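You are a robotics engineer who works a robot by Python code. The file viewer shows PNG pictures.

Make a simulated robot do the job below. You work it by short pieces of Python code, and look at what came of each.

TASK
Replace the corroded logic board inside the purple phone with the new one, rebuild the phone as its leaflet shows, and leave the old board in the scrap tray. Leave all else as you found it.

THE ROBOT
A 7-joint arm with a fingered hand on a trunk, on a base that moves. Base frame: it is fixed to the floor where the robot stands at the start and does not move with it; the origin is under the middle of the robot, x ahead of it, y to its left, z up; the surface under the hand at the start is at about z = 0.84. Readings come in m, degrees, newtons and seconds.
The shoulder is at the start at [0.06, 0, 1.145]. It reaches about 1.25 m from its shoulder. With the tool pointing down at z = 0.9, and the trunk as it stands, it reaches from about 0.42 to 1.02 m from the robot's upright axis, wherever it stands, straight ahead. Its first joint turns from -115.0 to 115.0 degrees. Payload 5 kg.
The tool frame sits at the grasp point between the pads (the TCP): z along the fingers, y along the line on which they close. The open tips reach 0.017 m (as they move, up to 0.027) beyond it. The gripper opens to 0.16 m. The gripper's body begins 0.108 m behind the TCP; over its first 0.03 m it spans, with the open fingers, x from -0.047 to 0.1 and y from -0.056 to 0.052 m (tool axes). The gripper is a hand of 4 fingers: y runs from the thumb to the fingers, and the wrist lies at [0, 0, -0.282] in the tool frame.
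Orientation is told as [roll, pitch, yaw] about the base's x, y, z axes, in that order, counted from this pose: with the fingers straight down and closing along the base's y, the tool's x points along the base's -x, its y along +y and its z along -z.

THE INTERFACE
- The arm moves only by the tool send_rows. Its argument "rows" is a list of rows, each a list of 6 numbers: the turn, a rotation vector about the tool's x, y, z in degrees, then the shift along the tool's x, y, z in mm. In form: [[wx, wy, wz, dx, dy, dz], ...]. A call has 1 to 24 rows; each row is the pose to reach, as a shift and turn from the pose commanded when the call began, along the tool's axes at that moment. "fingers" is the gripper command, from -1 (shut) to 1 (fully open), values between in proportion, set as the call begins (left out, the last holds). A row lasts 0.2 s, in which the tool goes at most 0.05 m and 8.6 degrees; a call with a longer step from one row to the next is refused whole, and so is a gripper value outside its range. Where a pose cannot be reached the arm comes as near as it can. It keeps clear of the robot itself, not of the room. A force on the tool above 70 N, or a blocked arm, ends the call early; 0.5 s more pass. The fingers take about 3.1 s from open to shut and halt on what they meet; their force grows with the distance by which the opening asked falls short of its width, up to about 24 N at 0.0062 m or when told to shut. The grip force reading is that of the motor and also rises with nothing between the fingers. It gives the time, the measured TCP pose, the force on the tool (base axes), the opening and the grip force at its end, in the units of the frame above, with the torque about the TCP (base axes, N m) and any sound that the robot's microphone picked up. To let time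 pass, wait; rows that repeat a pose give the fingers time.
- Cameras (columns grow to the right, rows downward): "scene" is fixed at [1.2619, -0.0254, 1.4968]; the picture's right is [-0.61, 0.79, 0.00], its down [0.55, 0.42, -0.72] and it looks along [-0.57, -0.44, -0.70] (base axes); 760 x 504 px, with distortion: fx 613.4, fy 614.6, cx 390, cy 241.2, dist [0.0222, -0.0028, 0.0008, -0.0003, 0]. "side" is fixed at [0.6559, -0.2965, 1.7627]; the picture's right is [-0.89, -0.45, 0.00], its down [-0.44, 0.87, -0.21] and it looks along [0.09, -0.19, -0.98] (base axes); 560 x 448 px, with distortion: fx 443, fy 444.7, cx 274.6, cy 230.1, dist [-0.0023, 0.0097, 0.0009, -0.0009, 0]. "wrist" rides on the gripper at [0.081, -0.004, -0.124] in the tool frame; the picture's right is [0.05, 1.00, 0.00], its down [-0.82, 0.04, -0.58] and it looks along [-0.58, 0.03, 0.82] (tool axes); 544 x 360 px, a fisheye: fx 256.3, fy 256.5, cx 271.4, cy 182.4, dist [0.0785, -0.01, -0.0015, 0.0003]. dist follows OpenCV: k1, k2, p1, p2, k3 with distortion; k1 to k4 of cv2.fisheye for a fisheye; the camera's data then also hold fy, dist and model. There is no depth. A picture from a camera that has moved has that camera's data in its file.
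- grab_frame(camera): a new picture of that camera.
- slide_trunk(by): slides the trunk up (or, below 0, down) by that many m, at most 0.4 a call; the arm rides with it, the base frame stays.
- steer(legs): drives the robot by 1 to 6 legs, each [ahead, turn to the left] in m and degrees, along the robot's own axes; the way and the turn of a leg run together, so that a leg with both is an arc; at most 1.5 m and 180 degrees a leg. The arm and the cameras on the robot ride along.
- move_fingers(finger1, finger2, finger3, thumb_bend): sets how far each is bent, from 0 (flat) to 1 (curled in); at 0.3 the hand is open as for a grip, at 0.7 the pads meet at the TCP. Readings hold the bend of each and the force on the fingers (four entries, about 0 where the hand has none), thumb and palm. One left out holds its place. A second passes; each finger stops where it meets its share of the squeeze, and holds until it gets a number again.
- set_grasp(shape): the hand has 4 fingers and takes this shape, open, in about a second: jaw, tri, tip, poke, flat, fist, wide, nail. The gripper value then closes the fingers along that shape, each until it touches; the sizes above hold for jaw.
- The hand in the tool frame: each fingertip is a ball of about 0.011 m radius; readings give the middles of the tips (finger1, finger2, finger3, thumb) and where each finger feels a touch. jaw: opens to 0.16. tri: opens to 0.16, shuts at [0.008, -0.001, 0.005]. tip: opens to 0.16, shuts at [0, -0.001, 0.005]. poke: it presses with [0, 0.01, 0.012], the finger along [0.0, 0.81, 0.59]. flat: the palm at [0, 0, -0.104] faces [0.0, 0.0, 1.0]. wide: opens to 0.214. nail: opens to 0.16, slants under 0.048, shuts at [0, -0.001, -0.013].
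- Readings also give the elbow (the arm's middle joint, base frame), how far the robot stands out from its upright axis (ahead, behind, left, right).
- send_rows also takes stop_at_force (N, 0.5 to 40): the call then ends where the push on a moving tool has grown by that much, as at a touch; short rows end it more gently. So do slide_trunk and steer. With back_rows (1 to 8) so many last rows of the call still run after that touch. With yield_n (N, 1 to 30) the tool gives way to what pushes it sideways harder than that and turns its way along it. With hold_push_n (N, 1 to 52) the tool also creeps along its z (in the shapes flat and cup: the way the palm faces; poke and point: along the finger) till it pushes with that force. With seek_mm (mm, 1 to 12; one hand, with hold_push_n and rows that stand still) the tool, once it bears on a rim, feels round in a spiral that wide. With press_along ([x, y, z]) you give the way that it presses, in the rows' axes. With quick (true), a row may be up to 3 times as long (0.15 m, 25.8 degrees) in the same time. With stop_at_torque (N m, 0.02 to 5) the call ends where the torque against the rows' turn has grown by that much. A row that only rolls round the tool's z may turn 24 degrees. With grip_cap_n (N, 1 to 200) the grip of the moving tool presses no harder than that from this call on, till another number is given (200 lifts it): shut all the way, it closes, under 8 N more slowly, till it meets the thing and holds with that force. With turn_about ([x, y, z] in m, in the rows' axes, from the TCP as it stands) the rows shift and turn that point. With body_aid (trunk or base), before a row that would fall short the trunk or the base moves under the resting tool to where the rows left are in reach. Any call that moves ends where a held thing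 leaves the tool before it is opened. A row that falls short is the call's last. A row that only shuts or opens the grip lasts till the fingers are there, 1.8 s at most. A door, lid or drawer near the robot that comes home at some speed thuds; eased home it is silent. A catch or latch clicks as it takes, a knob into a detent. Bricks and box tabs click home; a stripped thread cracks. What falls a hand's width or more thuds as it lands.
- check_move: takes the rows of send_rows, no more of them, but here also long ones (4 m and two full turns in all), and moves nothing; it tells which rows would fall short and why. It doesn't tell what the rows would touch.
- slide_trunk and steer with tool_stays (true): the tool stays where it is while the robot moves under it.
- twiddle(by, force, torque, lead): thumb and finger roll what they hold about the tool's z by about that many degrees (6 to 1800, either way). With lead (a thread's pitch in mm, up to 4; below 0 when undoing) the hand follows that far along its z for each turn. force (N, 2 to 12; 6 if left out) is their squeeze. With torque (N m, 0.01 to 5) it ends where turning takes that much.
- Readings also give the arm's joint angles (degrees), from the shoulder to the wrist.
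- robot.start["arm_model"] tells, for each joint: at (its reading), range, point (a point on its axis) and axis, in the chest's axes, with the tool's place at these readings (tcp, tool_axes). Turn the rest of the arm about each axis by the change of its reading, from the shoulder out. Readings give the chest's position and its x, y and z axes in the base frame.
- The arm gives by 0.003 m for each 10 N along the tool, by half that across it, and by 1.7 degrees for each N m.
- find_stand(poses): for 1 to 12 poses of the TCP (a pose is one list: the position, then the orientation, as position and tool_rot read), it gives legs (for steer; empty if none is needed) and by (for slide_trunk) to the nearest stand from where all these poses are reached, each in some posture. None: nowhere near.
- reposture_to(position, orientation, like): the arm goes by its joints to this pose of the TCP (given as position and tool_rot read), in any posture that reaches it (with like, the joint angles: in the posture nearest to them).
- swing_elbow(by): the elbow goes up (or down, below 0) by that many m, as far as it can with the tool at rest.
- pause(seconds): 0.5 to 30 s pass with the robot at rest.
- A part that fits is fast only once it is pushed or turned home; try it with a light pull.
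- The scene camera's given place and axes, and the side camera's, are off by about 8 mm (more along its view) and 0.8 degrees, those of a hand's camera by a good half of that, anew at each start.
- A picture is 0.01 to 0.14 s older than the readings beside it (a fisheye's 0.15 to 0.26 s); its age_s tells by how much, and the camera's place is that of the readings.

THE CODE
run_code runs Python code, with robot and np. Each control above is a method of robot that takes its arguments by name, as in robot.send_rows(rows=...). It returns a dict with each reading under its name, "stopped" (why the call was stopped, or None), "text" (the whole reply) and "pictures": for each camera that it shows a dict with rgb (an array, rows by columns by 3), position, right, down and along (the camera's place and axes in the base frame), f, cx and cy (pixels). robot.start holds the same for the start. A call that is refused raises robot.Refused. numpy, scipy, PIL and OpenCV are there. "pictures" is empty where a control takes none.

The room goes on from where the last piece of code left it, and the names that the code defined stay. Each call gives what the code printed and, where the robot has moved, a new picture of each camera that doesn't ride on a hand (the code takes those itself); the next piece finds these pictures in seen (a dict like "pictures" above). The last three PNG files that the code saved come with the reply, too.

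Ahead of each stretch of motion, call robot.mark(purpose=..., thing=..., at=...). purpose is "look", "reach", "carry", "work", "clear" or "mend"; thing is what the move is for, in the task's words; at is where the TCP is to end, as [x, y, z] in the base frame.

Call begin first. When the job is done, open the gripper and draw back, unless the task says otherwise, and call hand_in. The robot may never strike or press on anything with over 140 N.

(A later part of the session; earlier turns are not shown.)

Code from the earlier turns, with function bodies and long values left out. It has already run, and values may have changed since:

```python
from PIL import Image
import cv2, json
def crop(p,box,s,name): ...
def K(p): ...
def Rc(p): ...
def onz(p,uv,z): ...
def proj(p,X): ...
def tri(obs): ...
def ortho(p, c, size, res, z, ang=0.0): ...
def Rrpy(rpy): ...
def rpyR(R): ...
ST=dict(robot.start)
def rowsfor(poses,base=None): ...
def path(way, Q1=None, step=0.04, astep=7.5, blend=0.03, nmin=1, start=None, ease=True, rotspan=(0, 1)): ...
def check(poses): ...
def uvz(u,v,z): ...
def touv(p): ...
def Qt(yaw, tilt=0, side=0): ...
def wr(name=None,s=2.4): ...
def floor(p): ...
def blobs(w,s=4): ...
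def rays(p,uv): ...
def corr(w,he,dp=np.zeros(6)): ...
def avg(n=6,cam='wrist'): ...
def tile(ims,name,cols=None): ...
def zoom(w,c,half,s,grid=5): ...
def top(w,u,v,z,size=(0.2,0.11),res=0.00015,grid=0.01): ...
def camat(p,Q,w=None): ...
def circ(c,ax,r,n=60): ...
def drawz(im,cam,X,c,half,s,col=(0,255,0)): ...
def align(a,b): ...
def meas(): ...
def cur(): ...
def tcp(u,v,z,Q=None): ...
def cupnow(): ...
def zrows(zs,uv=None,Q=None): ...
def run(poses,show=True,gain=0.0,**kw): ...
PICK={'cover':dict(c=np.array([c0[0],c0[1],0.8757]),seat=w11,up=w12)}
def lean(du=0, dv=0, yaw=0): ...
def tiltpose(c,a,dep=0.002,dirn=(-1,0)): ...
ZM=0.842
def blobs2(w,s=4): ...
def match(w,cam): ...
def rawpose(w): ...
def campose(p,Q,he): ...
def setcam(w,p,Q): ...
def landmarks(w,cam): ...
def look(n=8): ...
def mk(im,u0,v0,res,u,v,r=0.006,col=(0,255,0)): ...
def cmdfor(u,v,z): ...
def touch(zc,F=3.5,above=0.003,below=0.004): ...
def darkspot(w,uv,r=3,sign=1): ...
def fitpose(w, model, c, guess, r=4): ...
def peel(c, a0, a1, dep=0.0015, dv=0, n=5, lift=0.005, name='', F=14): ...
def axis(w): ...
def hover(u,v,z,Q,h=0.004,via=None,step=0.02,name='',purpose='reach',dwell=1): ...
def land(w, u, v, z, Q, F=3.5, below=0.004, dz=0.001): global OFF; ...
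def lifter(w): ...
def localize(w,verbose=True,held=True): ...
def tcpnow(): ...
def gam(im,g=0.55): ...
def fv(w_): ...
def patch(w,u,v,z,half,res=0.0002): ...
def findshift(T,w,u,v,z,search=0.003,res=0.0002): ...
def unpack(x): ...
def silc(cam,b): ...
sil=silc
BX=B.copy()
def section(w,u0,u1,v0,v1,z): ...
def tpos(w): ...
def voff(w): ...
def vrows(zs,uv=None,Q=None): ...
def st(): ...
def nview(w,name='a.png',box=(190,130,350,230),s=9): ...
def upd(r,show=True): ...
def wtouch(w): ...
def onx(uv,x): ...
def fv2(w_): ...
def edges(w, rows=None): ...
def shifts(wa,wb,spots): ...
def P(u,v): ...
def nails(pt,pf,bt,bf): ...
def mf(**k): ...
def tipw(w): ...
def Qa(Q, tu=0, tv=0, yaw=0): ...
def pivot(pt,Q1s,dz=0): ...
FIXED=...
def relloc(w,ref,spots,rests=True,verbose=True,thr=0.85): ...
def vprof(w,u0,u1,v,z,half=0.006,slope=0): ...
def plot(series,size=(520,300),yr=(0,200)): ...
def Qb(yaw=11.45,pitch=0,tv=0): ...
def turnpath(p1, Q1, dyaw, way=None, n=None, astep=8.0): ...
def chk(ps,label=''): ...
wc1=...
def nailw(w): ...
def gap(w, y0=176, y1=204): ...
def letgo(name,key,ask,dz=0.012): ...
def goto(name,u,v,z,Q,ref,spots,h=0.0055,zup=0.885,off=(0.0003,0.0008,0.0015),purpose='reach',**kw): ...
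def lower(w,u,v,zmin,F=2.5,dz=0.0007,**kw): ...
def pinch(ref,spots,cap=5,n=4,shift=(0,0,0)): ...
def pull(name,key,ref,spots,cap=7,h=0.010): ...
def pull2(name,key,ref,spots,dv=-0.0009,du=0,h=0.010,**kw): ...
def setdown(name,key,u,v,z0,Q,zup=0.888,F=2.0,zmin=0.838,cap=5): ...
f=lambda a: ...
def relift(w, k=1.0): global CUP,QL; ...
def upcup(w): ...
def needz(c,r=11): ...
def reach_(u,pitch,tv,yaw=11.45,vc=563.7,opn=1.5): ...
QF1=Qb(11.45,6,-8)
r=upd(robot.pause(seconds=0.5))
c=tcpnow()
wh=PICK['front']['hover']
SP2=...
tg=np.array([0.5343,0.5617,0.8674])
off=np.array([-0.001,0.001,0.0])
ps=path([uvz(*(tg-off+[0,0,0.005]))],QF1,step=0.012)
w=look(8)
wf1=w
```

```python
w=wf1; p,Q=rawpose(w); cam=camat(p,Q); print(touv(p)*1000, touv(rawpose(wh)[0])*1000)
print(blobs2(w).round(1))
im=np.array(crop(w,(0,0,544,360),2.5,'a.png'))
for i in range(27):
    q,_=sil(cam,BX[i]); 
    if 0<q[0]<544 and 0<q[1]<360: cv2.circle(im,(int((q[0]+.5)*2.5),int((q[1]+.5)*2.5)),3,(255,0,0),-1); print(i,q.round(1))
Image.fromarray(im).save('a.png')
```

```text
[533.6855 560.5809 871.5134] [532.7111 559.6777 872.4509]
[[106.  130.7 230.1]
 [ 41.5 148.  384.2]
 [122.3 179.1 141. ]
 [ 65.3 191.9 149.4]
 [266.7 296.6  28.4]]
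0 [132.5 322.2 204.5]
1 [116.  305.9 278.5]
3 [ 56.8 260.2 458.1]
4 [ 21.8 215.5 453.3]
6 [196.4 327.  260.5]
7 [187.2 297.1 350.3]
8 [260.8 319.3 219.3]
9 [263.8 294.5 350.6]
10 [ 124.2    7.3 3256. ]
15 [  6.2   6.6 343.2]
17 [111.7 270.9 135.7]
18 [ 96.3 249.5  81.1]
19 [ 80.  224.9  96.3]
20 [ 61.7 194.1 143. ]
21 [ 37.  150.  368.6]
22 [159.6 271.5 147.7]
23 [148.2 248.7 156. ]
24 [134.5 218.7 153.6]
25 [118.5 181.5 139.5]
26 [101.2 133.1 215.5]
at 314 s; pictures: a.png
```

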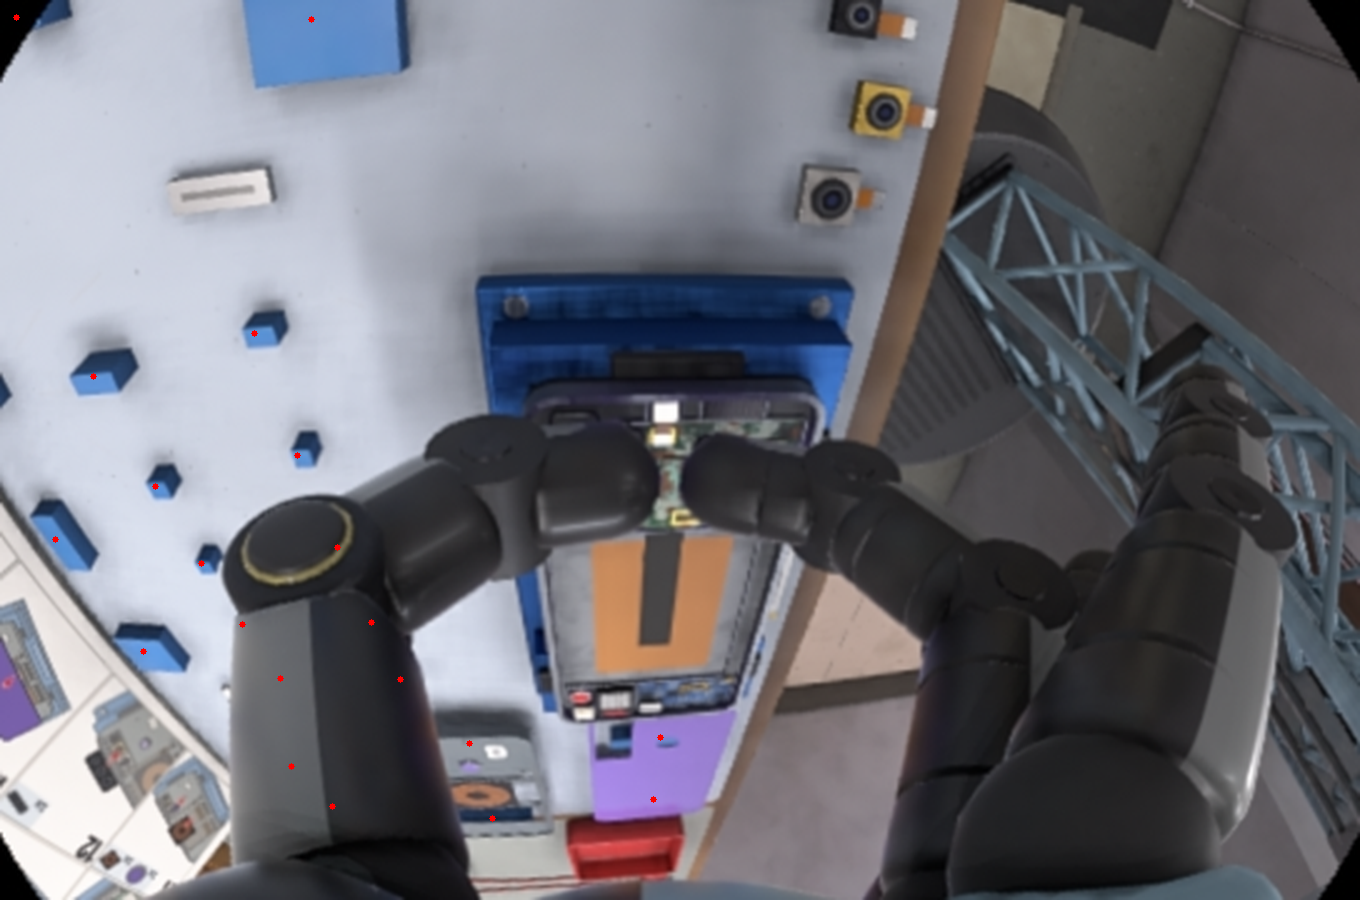

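```python
def match(w,cam,gate=7.5):
    bl=blobs2(w); out=[]
    for i in range(27):
        c=(np.array([*uvz(*BX[i,:2],ZM)])-cam['position'])@Rc(cam)
        if c[2]<0.03 or not len(bl): continue
        q,_=sil(cam,BX[i]); d=np.linalg.norm(bl[:,:2]-q[:2],axis=1); k=d.argmin()
        if d[k]<gate and 0.6<bl[k,2]/q[2]<1.6: out.append((i,*bl[k]))
    return np.array(out).reshape(-1,4)
localize(wf1); relloc(wf1,wc1,FIXED); nailw(wf1)
relloc(wf1,PICK['small']['hover'],FIXED+SP2[2:6]+SP2[10:]); nailw(wf1)
relloc(wf1,wh,SP2); nailw(wf1)
print(touv(onz(wf1,(210+678/12-.5,130+418/12-.5),0.8704)[0])*1000)
print(ST['position'],ST['tool_rot'])
```

```text
loc n=4+0 rms 0.94 cmd [535.3 560.7 872.4] vis-cmd [-1.82  2.06  2.04] [ 0.16 -0.06  0.09]
  rel n=4+5 rms 2.17 tcp [533.55 562.74 874.48] vis-cmd [-1.75  2.04  2.08] [0.16 0.06 0.14]
    nails: thumb [533.5 569.6 874.8] finger [533.2 559.4 877.4]
  rel n=3+8 rms 3.08 tcp [533.59 562.62 874.63] vis-cmd [-1.71  1.92  2.23] [0.17 0.13 0.12]
    nails: thumb [533.6 569.4 875. ] finger [533.3 559.3 877.5]
  rel n=3+7 rms 1.44 tcp [533.4  562.86 875.01] vis-cmd [-1.9   2.16  2.61] [0.34 0.06 0.18]
    nails: thumb [533.4 569.7 875.3] finger [533.1 559.5 877.9]
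[527.2195 563.7815 870.4   ]
[0.6351, -0.4442, 0.8706] [8.1, -6.1, 11.4]
at 314 s; pictures: none, as the robot has not moved
```

```python
relloc(wf1,wc1,FIXED)
r=lower(wf1,0.5344,0.5619,0.8635,F=2.5,dz=0.0008)
w=look(8); relloc(w,wf1,SP2); nailw(w); tipw(w); wf2=w
nview(w,'b.png',(210,130,330,210),12)
```

```text
rel n=4+5 rms 2.15 tcp [533.55 562.74 874.47] vis-cmd [-1.75  2.04  2.07] [0.16 0.06 0.14]
t 315.8 cup [536.2 560.  869.2] rot [8.0, -6.0, 11.4] Fuv [-0.1  1.1  0.9] T [0.0, -0.02, 0.01] w 0.0043 stop stopped in row 6: the force on the tool changed by as much as was asked; the commanded pose now lies on the row's line, as far along as the tool got
   >> stopped in row 6: the force on the tool changed by as much as was asked; the commanded pose now lies on the row's line, as far along as the tool got
   tips [0.0001, 0.0121, -0.0125] [-0.0004, -0.0159, -0.014] touch [None, None, None, [0.0014, -0.0369, -0.0071]] ff [0.0, 0.0, 0.1, 0.0, 0.7, 0.1] 0.1 bend [0.02, 0.74, 0.02, 0.86] idle [0.0301, 0.1246, -0.015]
  loc n=5+0 rms 0.79 cmd [536.2 559.9 869.2] vis-cmd [-0.69  1.1   0.02] [0.07 0.08 0.06]
  rel n=4+7 rms 2.14 tcp [535.67 561.13 868.97] vis-cmd [-0.49  1.27 -0.23] [0.09 0.12 0.1 ]
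    nails: thumb [535.6 567.9 869.3] finger [535.4 557.8 871.9]
    ball centres: finger [534.1 550.9 883. ] thumb [534.9 578.8 880.6]
    contact [534.1 598.7 870.6]
at 316 s; pictures: scene, side, b.png
```

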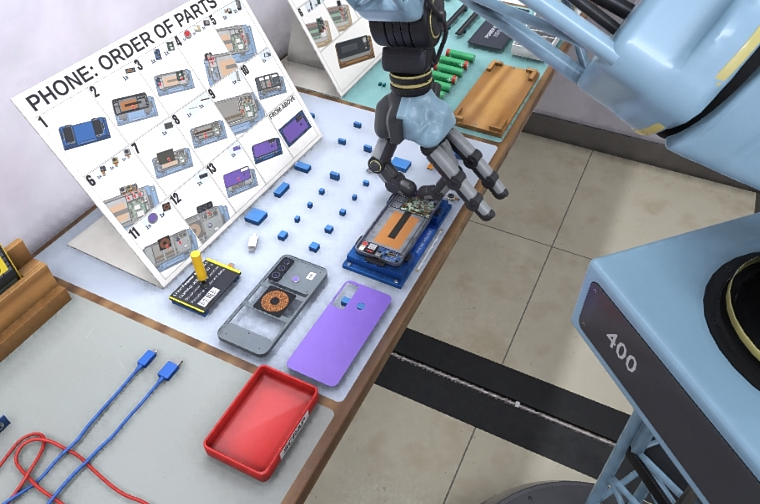

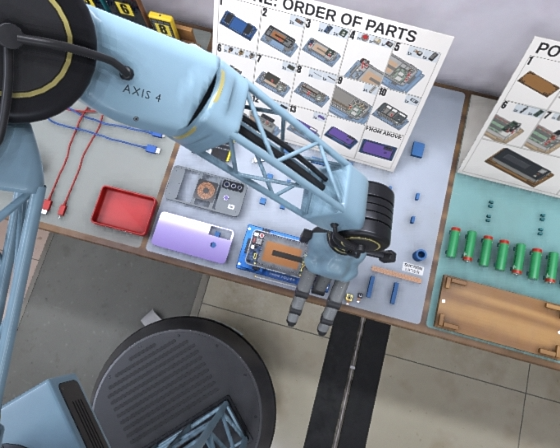

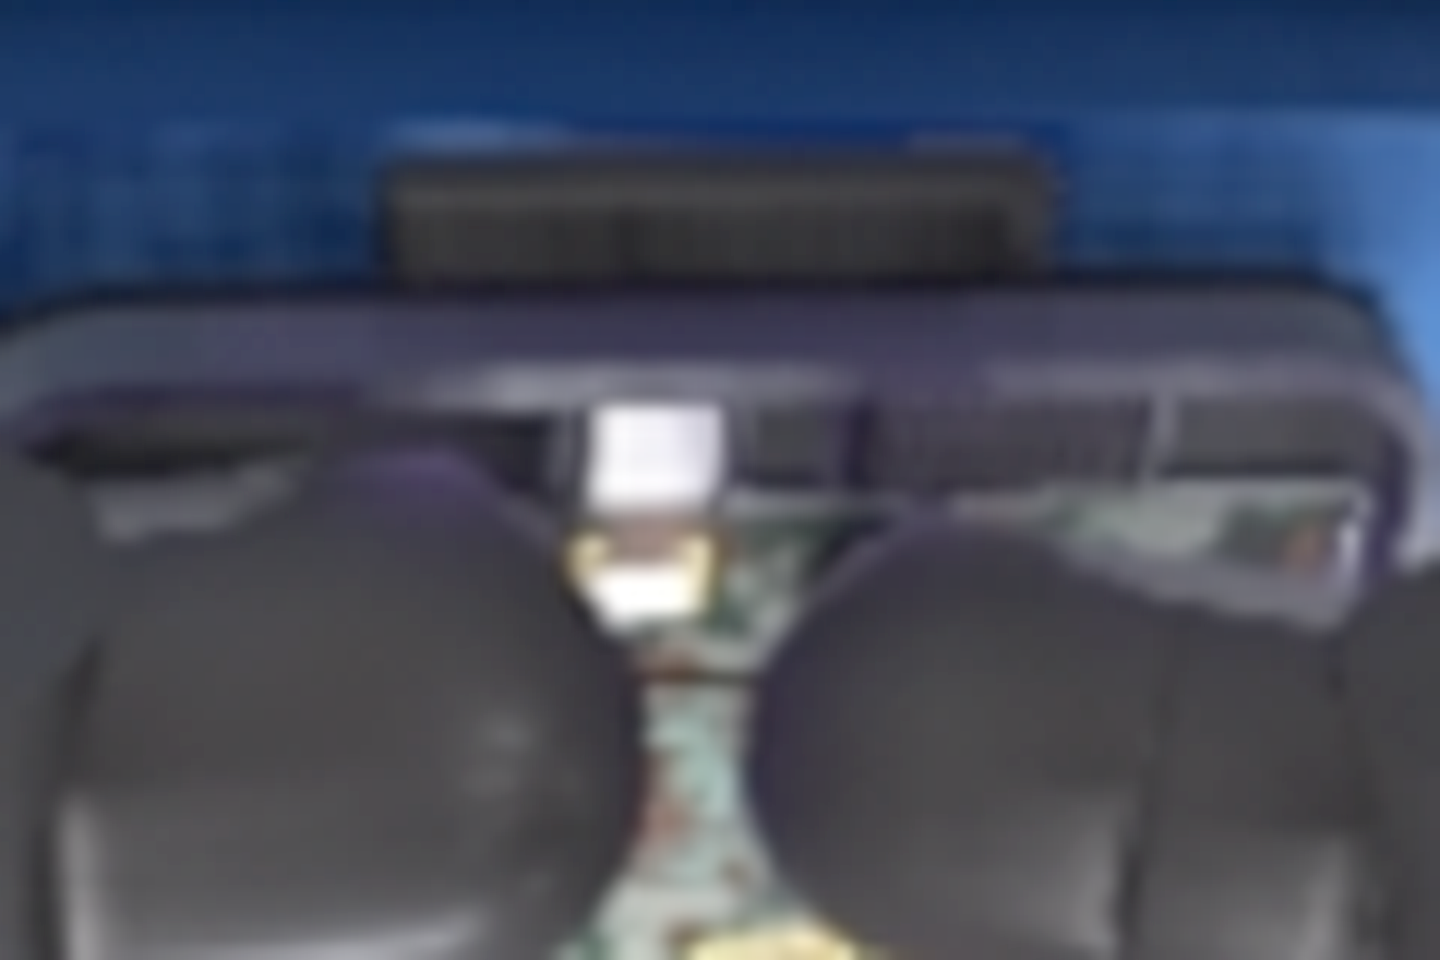

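```python
QF1=Qb(11.45,6,-5.5); o=voff(wf2); c=tcpnow()
g=(0.5343-o[0],0.5620-o[1])
r=run(vrows([c[2]+0.0004],g,QF1)+vrows(np.arange(c[2]-0.0003,0.864,-0.0006),g,QF1),stop_at_force=2.8); st()
w=look(8); relloc(w,wf2,SP2); nailw(w); tipw(w); wf3=w
nview(w,'b.png',(210,130,330,210),12)
```

```text
t 317.9 cup [533.9 559.7 867.2] rot [5.4, -5.9, 11.3] Fuv [-0.4 -0.8  1.3] T [-0.06, -0.01, 0.0] w 0.0043 stop stopped in row 8: the force on the tool changed by as much as was asked; the commanded pose now lies on the row's line, as far along as the tool got
   >> stopped in row 8: the force on the tool changed by as much as was asked; the commanded pose now lies on the row's line, as far along as the tool got
   tips [0.0001, 0.0121, -0.0125] [-0.0004, -0.0159, -0.014] touch [None, None, None, [0.0015, -0.035, -0.0073]] ff [0.0, 0.0, 0.0, 0.0, 0.9, 0.0] 0.0 bend [0.02, 0.74, 0.02, 0.86] idle [0.0301, 0.1246, -0.015]
  loc n=4+0 rms 0.65 cmd [534.8 560.7 867.2] vis-cmd [-1.06  0.6   0.4 ] [-0.03  0.08 -0.14]
  rel n=4+6 rms 1.16 tcp [533.95 561.69 867.34] vis-cmd [-0.84  0.96  0.14] [ 0.02  0.18 -0.04]
    nails: thumb [533.9 568.5 868. ] finger [533.7 558.2 870.1]
    ball centres: finger [532.5 550.9 880.9] thumb [533.1 578.9 879.7]
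    contact [532.  597.2 871.1]
at 318 s; pictures: scene, side, b.png
```

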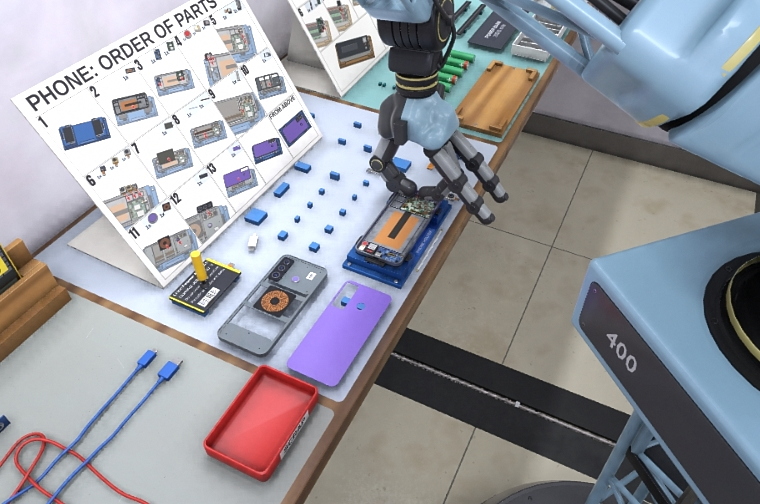

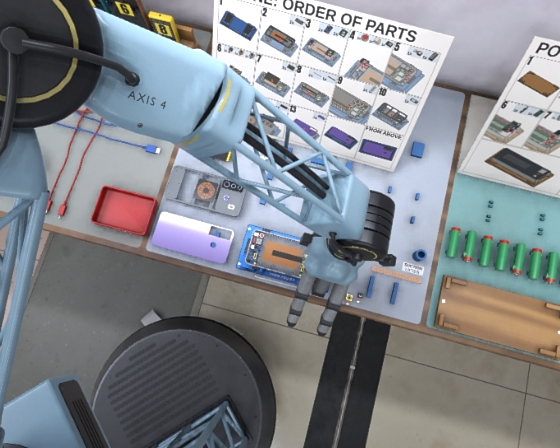

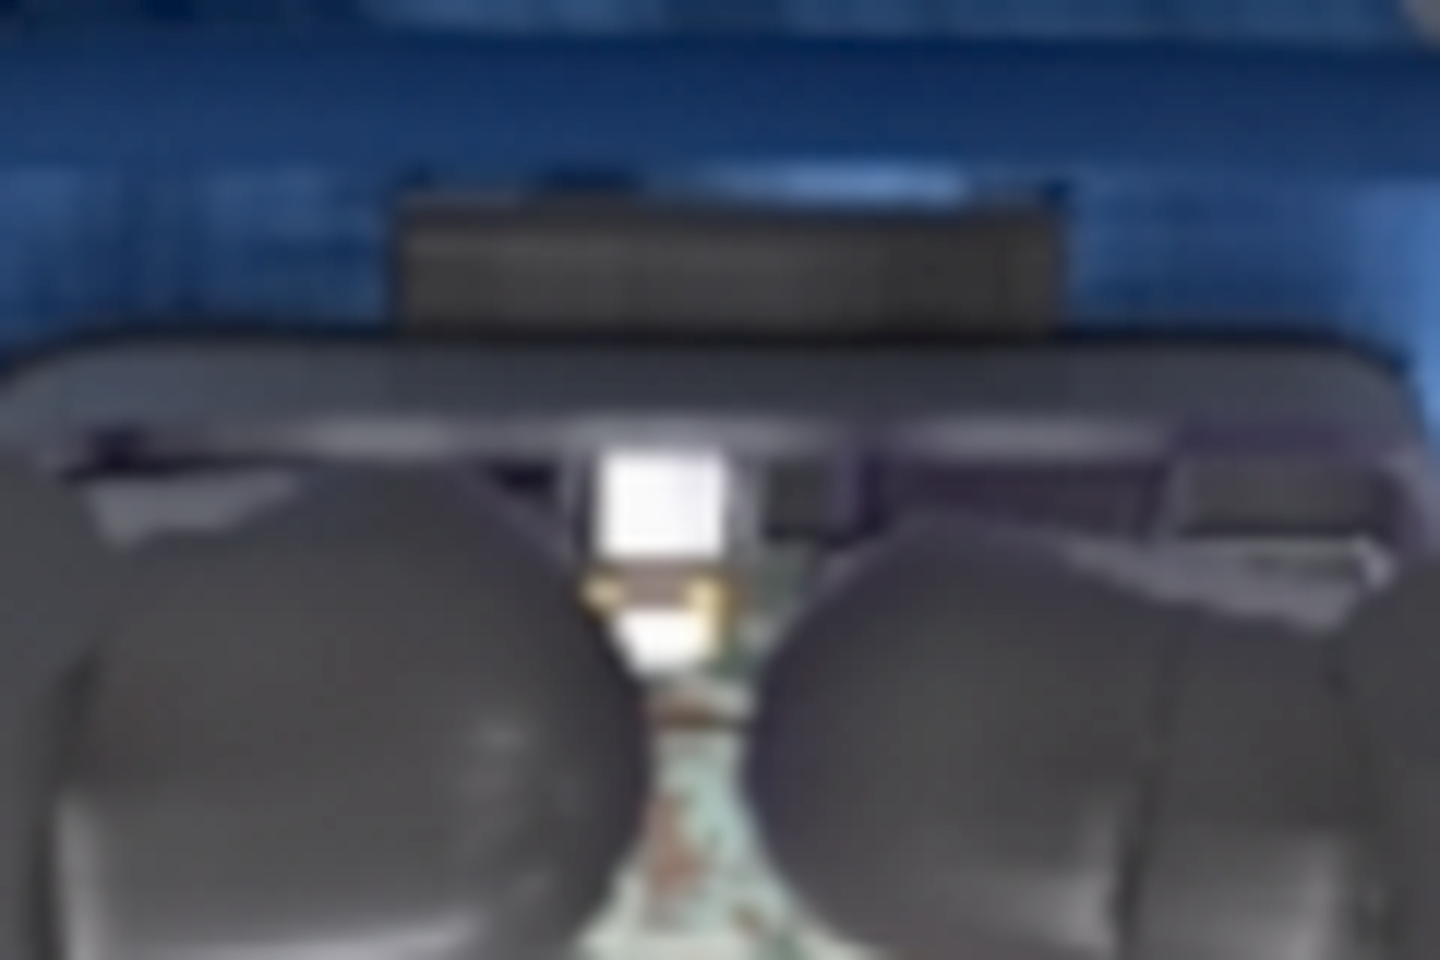

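```python
w=pinch(wf3,SP2,cap=10,n=3,shift=(0,0.0002,-0.0001)); wf4=w; print(ST['width'])
PICK['front'].update(seat=w,cmd=cur(),touch=ST['touch'],tips=ST['fingertips'])
nview(w,'b.png',(210,130,330,210),12)
```

```text
t 319.2 cup [533.2 561.3 867. ] rot [5.4, -5.9, 11.4] Fuv [0.3 3.5 1.4] T [-0.06, -0.02, 0.02] w 0.0 stop None
   >> mean force: [0.89, -2.9, 2.25]
   >> heard: pop
   meas-cmd [-1.6 -0.2 -0.6]
   tips [0.0007, 0.0058, -0.0137] [-0.0002, -0.013, -0.0149] touch [None, None, None, [0.0009, -0.0336, -0.0073]] ff [0.0, 0.0, 0.0, 0.0, 1.7, 0.0] 10.0 bend [0.15, 0.76, 0.16, 0.86] idle [0.0301, 0.1081, -0.0031]
  loc n=4+0 rms 0.80 cmd [534.8 560.9 867.1] vis-cmd [-0.88  2.09 -0.24] [-0.13  0.06 -0.1 ]
  rel n=4+10 rms 2.38 tcp [533.91 563.25 867.28] vis-cmd [-0.87  2.32  0.18] [ 0.15  0.07 -0.01]
    ball centres: finger [531.7 558.8 881.3] thumb [532.7 577.7 880.8]
    contact [532.6 597.4 871.1]
0.0
at 319 s; pictures: scene, side, b.png
```

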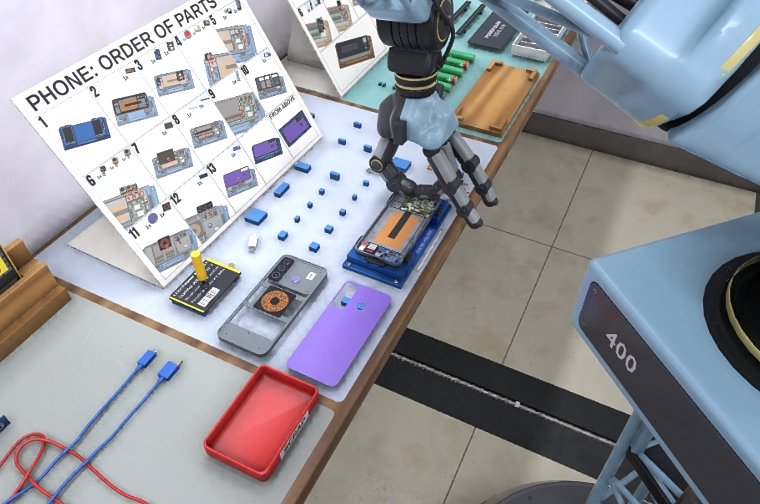

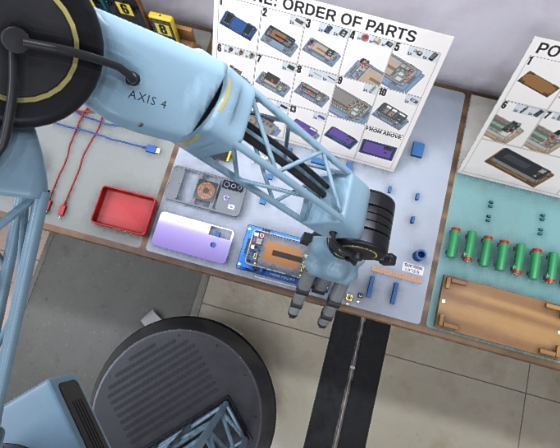

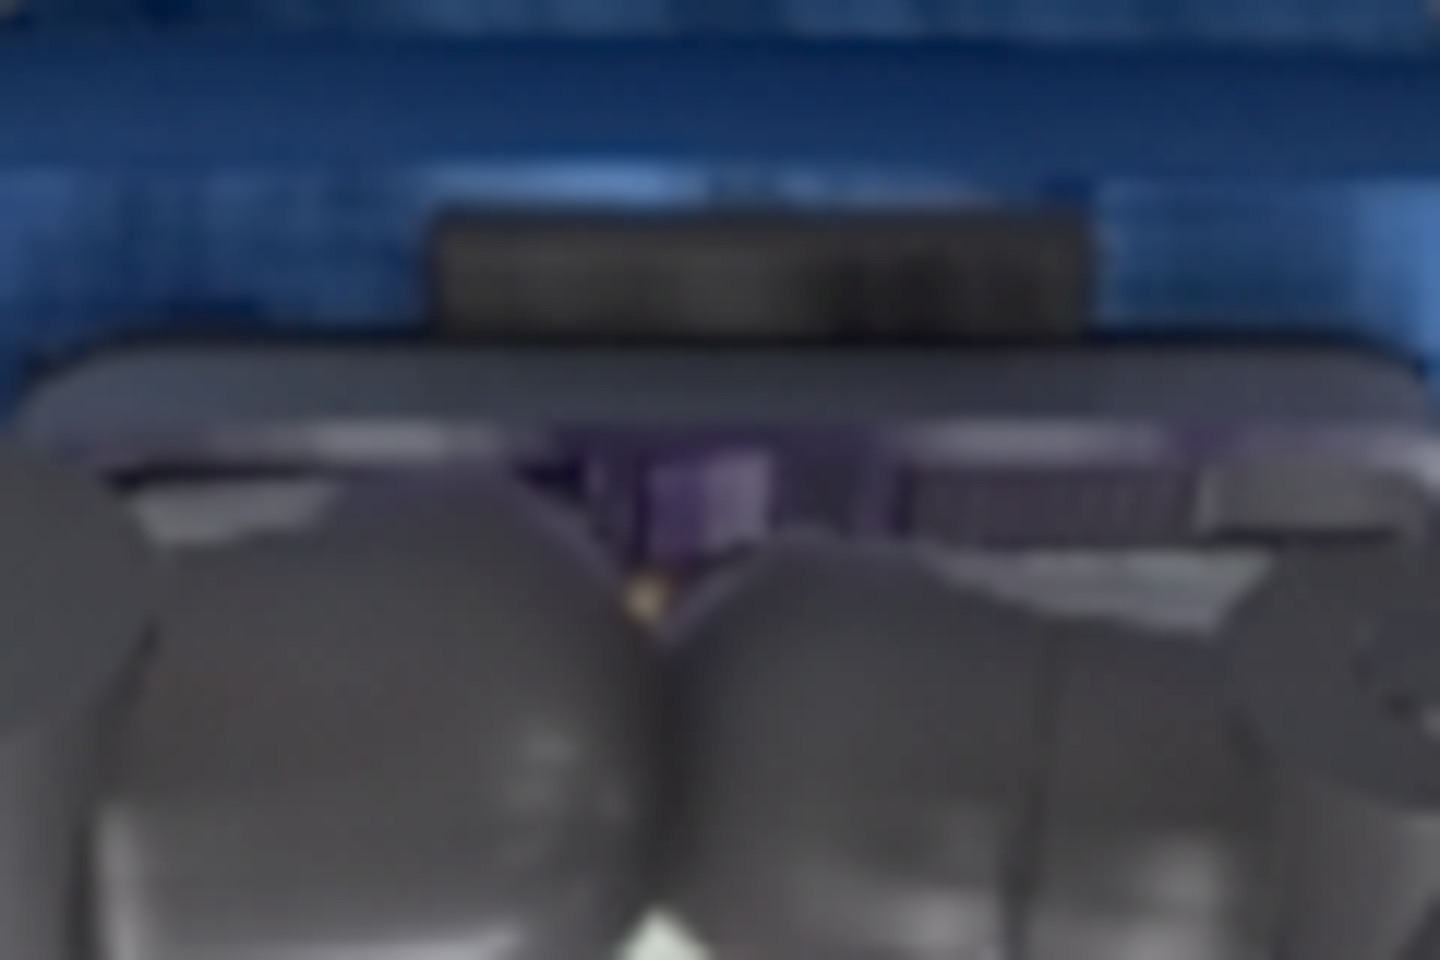

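```python
c=tcpnow(); robot.mark(purpose='mend',thing='front camera',at=list(uvz(0.5343,0.5620,0.8668)))
QF2=Qb(11.45,10,-3); o=voff(wf3); g=(0.5346-o[0],0.5621-o[1])
run(vrows([c[2]+0.002,c[2]+0.003]))
run(vrows([c[2]+0.003]*2,g,QF2),fingers=fv(0.0035),grip_cap_n=200); st()
w=look(8); relloc(w,wf3,SP2); nailw(w); wf5=w
nview(w,'b.png',(210,130,330,210),12)
```

```text
t 320.1 cup [533.9 561.6 868.9] rot [5.5, -5.9, 11.3] Fuv [-1.   2.3  2.7] T [-0.01, 0.0, -0.01] w 0.0 stop None
   meas-cmd [-0.6  0.3 -2. ]
t 321.1 cup [533.9 561.  868.8] rot [2.7, -9.7, 11.7] Fuv [ 0.5 -0.7 -1. ] T [0.0, -0.01, -0.01] w 0.0037 stop None
   meas-cmd [-1.6 -0.1 -1.3]
   tips [-0.0003, 0.0127, -0.0118] [0.0004, -0.0142, -0.0142] touch None ff [0.1, 0.0, 0.1, 0.0, 0.0, 0.1] 0.0 bend [0.0, 0.74, 0.01, 0.86] idle [0.0301, 0.1247, -0.0155]
  loc n=4+0 rms 1.18 cmd [535.4 561.1 870.1] vis-cmd [ 0.61  0.95 -0.95] [-0.04  0.33  0.18]
  rel n=4+8 rms 1.54 tcp [536.18 562.45 869.51] vis-cmd [ 0.74  1.31 -0.59] [0.16 0.66 0.35]
    nails: thumb [536.  567.5 870.5] finger [535.7 558.3 872.1]
at 321 s; pictures: scene, side, b.png
```

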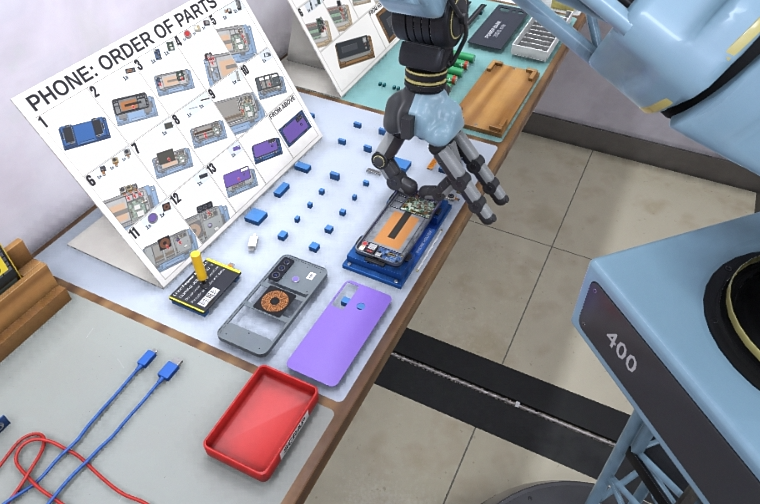

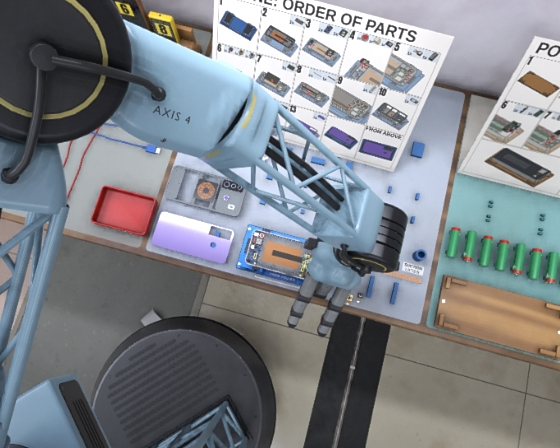

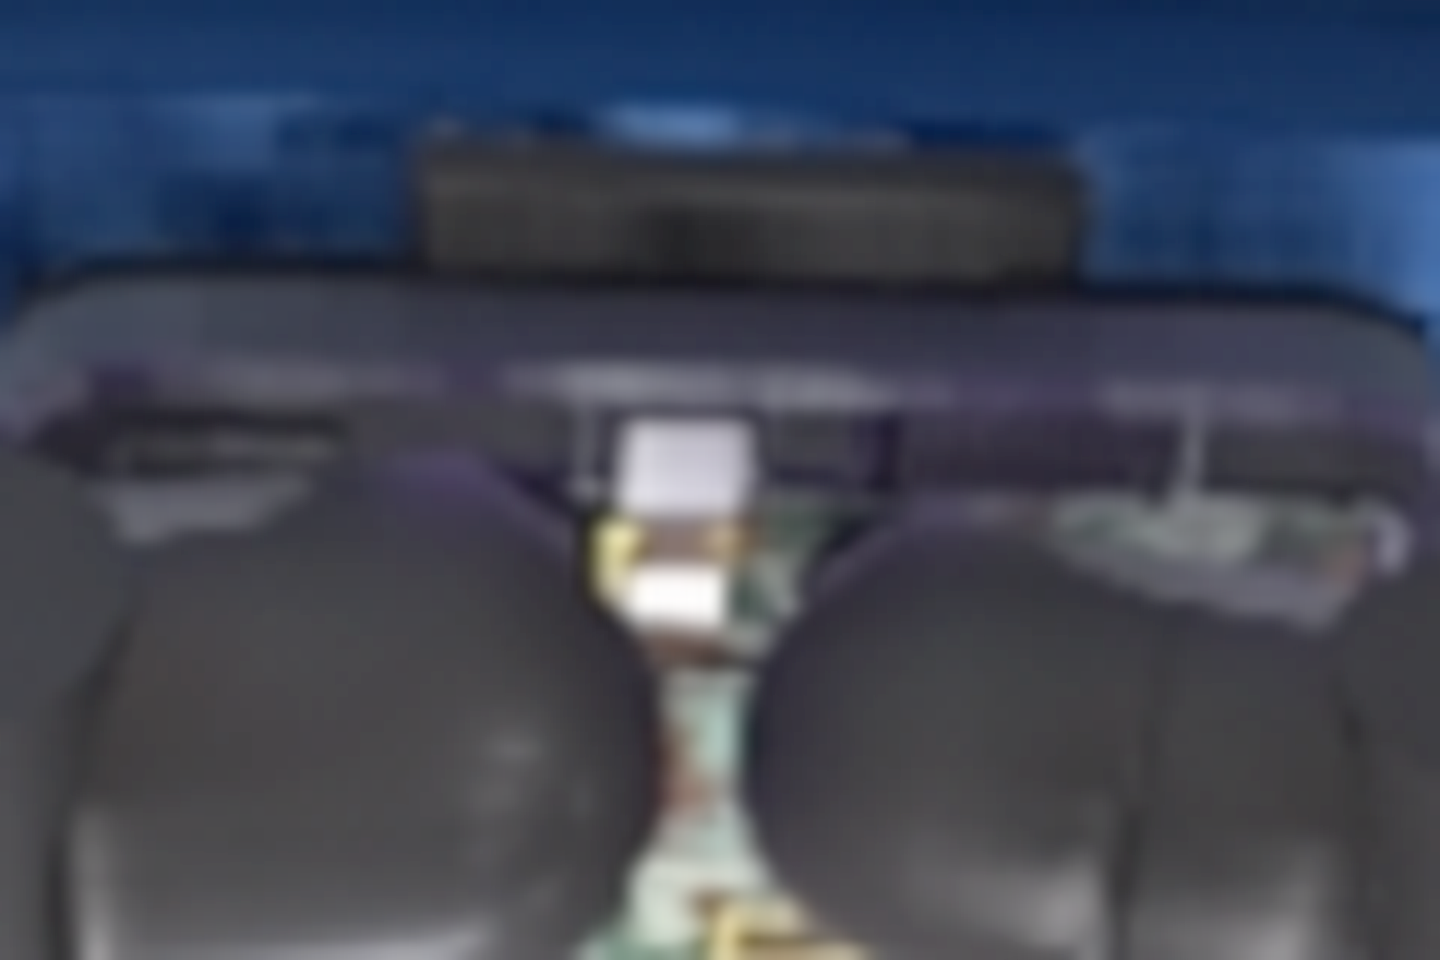

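```python
r=lower(wf5,0.5346,0.5626,0.8635,F=2.5,dz=0.0006)
w=look(8); relloc(w,wf5,SP2); nailw(w); tipw(w); wf6=w
nview(w,'b.png',(210,130,330,210),12)
```

```text
t 323.3 cup [533.7 560.6 868.2] rot [2.7, -9.7, 11.7] Fuv [-0.7 -0.6  1.4] T [-0.01, 0.01, 0.01] w 0.0037 stop stopped in row 9: the force on the tool changed by as much as was asked; the commanded pose now lies on the row's line, as far along as the tool got
   >> stopped in row 9: the force on the tool changed by as much as was asked; the commanded pose now lies on the row's line, as far along as the tool got
   tips [-0.0003, 0.0127, -0.0118] [0.0004, -0.0142, -0.0142] touch [None, [0.0059, 0.008, -0.002], None, None] ff [0.1, 1.8, 0.1, 0.0, 0.0, 0.0] 0.1 bend [0.0, 0.74, 0.02, 0.86] idle [0.0301, 0.1247, -0.0155]
  loc n=3+0 rms 0.47 cmd [533.9 561.3 868.2] vis-cmd [-0.27  1.19 -1.59] [-0.26  0.18  0.21]
  rel n=3+8 rms 1.70 tcp [533.74 562.81 867.07] vis-cmd [-0.12  1.52 -1.13] [0.01 0.46 0.35]
    nails: thumb [533.6 567.9 868.1] finger [533.3 558.6 869.7]
    ball centres: finger [531.9 550.8 879.4] thumb [531.2 577.8 880.2]
    contact [527.5 555.  868.5]
at 323 s; pictures: scene, side, b.png
```

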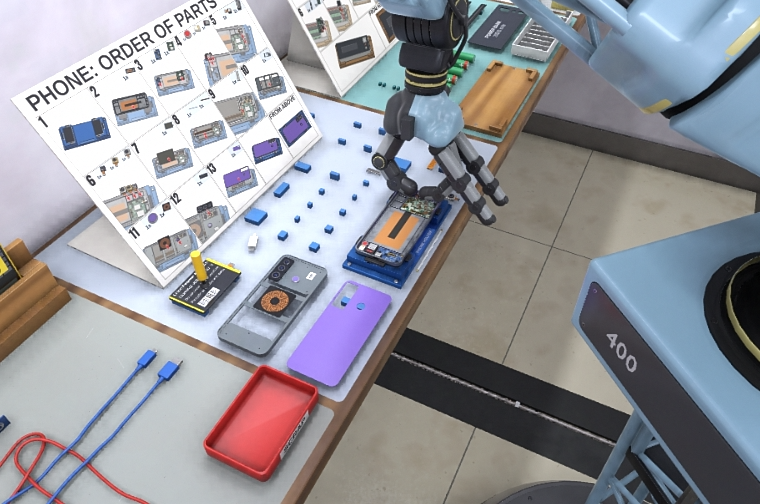

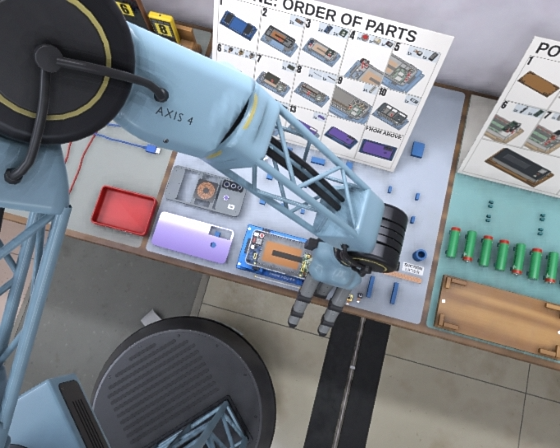

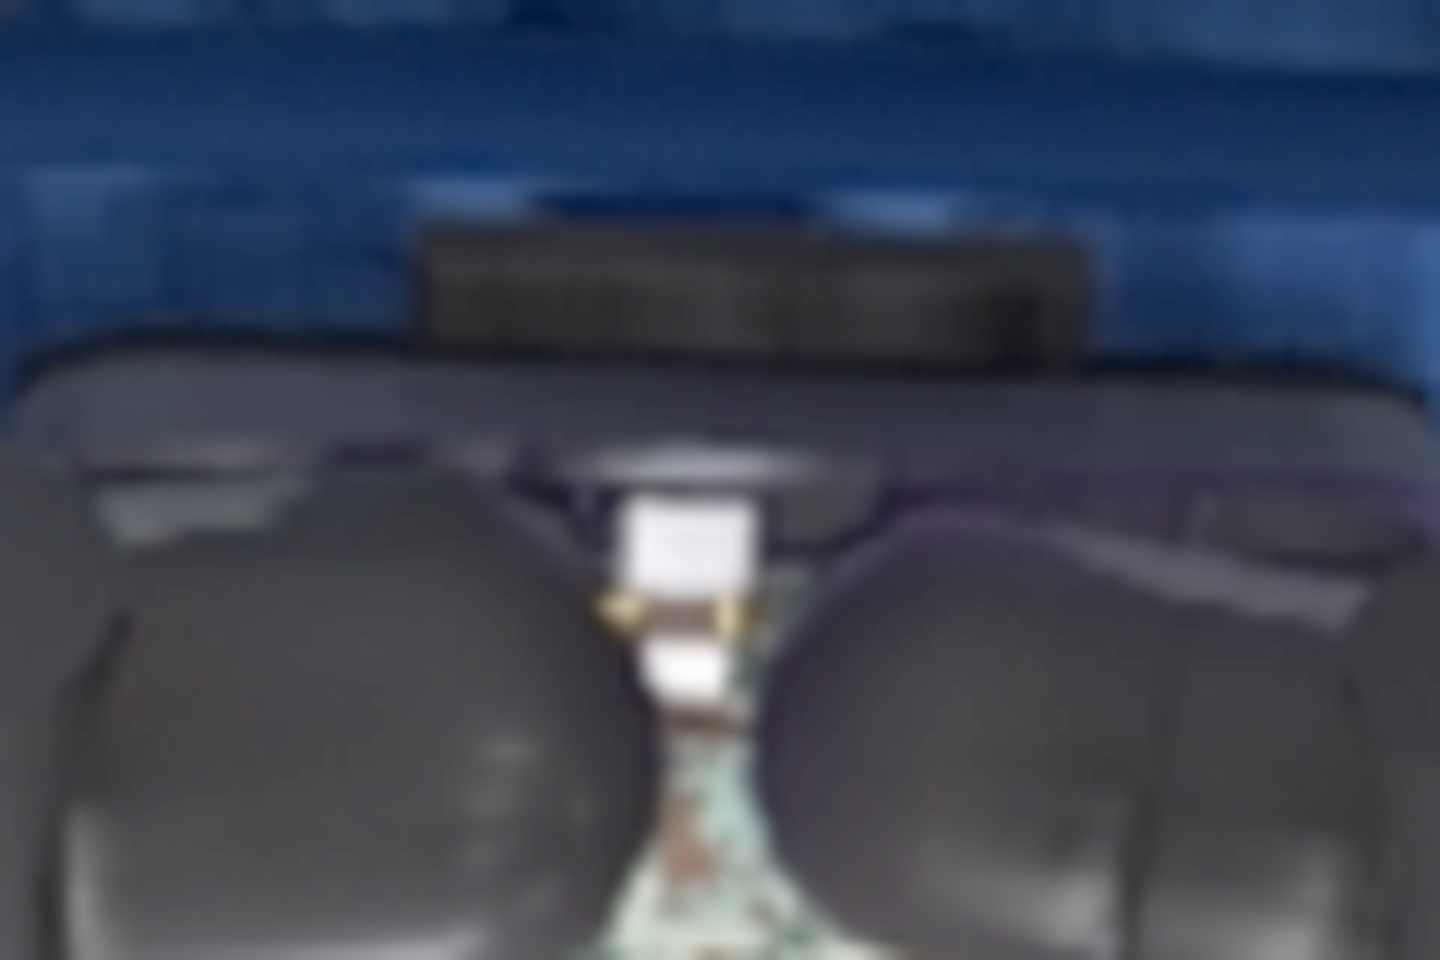

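```python
w=pinch(wf6,SP2,cap=7,n=3,shift=(0,0,0.0001)); wf7=w; print(ST['width'])
PICK['front'].update(seat=w,cmd=cur(),touch=ST['touch'],tips=ST['fingertips'])
nview(w,'b.png',(210,130,330,210),12)
```

```text
t 324.4 cup [533.9 560.9 868.1] rot [2.7, -9.7, 11.7] Fuv [0.3 0.8 2.2] T [-0.03, 0.0, -0.01] w 0.0 stop None
   >> mean force: [-0.29, -0.64, 1.96]
   meas-cmd [ 0.  -0.5 -0.8]
   tips [-0.0002, 0.0093, -0.0118] [-0.0003, -0.0128, -0.0136] touch [None, [0.0059, 0.003, -0.0017], None, [0.0051, -0.0048, -0.0025]] ff [0.0, 6.7, 0.1, 0.0, 7.2, 0.0] 7.2 bend [0.11, 0.75, 0.12, 0.86] idle [0.0305, 0.114, -0.0058]
  loc n=4+0 rms 0.70 cmd [533.9 561.3 868.3] vis-cmd [-0.33  1.37 -1.57] [-0.27  0.18  0.22]
  rel n=3+9 rms 3.37 tcp [533.9  563.21 866.99] vis-cmd [ 0.04  1.91 -1.31] [0.01 0.49 0.38]
    ball centres: finger [532.  554.6 879.1] thumb [532.2 576.7 879.7]
    contact [527.8 560.3 867.8]
    contact [528.5 568.2 868.4]
0.0
at 324 s; pictures: scene, side, b.png
```

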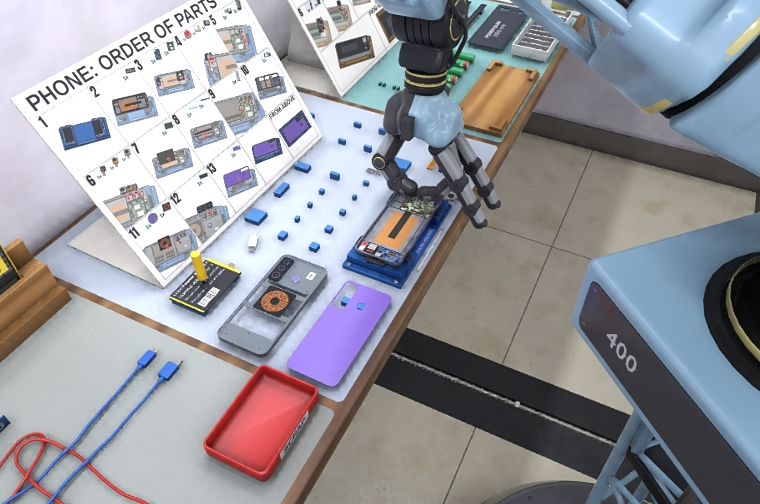

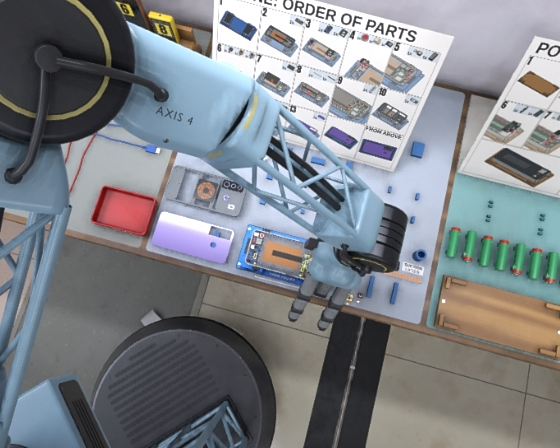

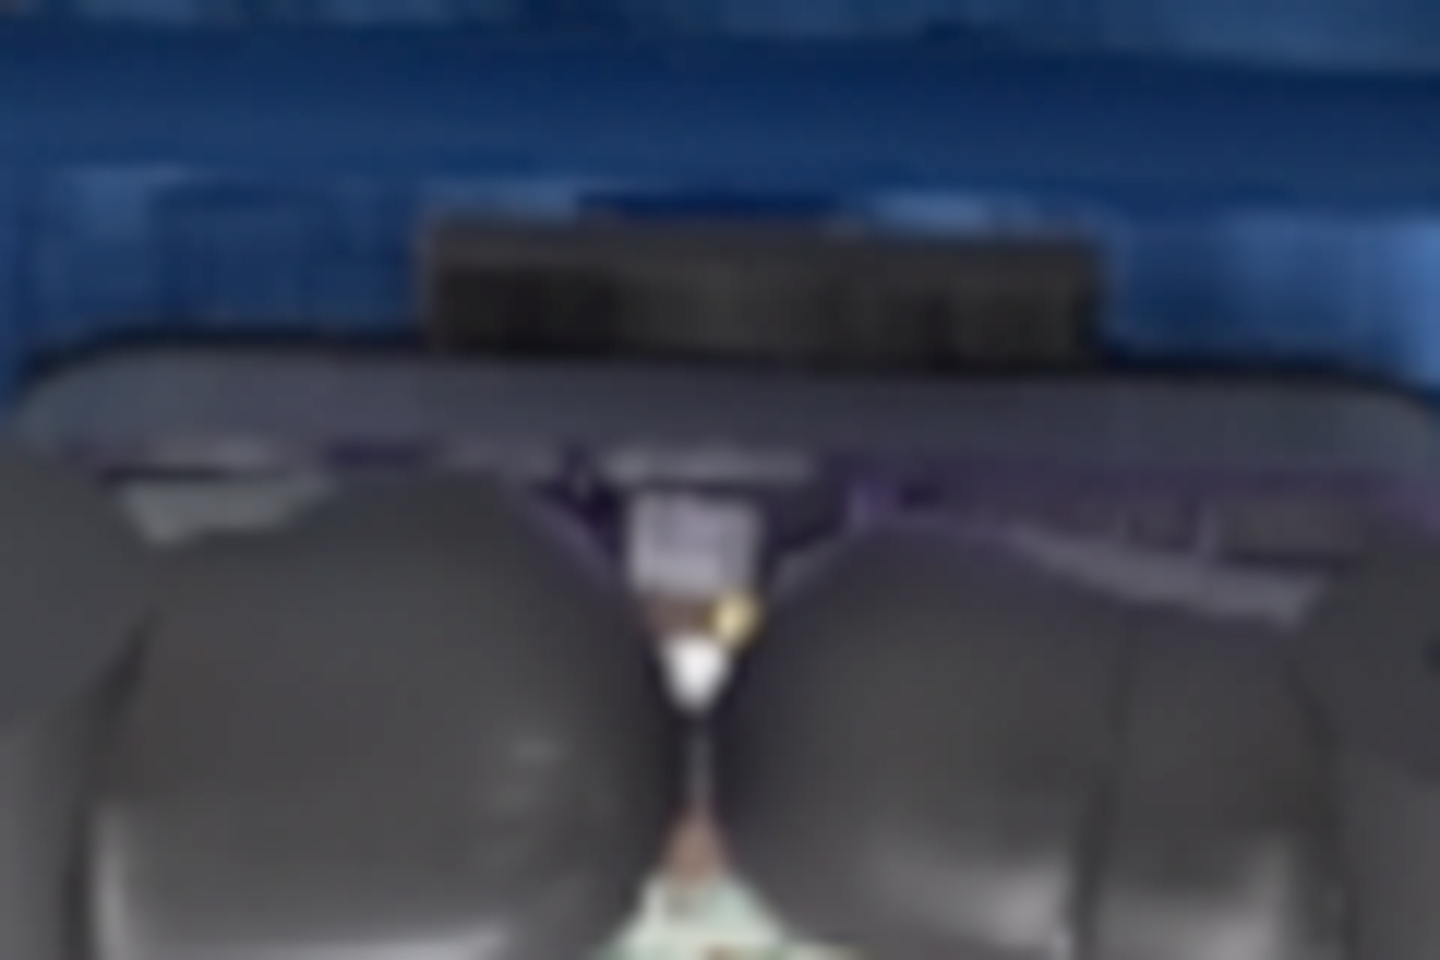

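```python
w=pull2('front camera','front',wf6,SP2,dv=0,h=0.010); wf8=w
nview(w,'b.png',(210,130,330,210),12)
```

```text
t 326.6 cup [534.3 561.3 876.6] rot [2.7, -9.7, 11.7] Fuv [ 0.   0.  -0.3] T [0.0, -0.01, 0.01] w 0.0 stop None
   meas-cmd [ 0.4  0.  -1.7]
   tips [0.0004, 0.0092, -0.0115] [0.0, -0.0144, -0.015] touch [None, [0.0054, 0.002, -0.0025], None, [0.0057, -0.0048, -0.0015]] ff [0.0, 5.6, 0.1, 0.1, 5.5, 0.0] 7.1 bend [0.22, 0.75, 0.19, 0.85] idle [0.0291, 0.1014, 0.0018]
  loc n=4+0 rms 0.68 cmd [533.9 561.3 878.3] vis-cmd [-0.09  1.33 -3.3 ] [-0.15  0.19  0.16]
  rel n=3+7 rms 1.92 tcp [534.13 563.21 874.93] vis-cmd [ 0.27  1.92 -3.37] [0.07 0.41 0.32]
    ball centres: finger [531.7 554.7 886.7] thumb [531.8 578.4 888.9]
    contact [528.4 561.4 876.6]
    contact [528.3 568.1 875.2]
at 327 s; pictures: scene, side, b.png
```

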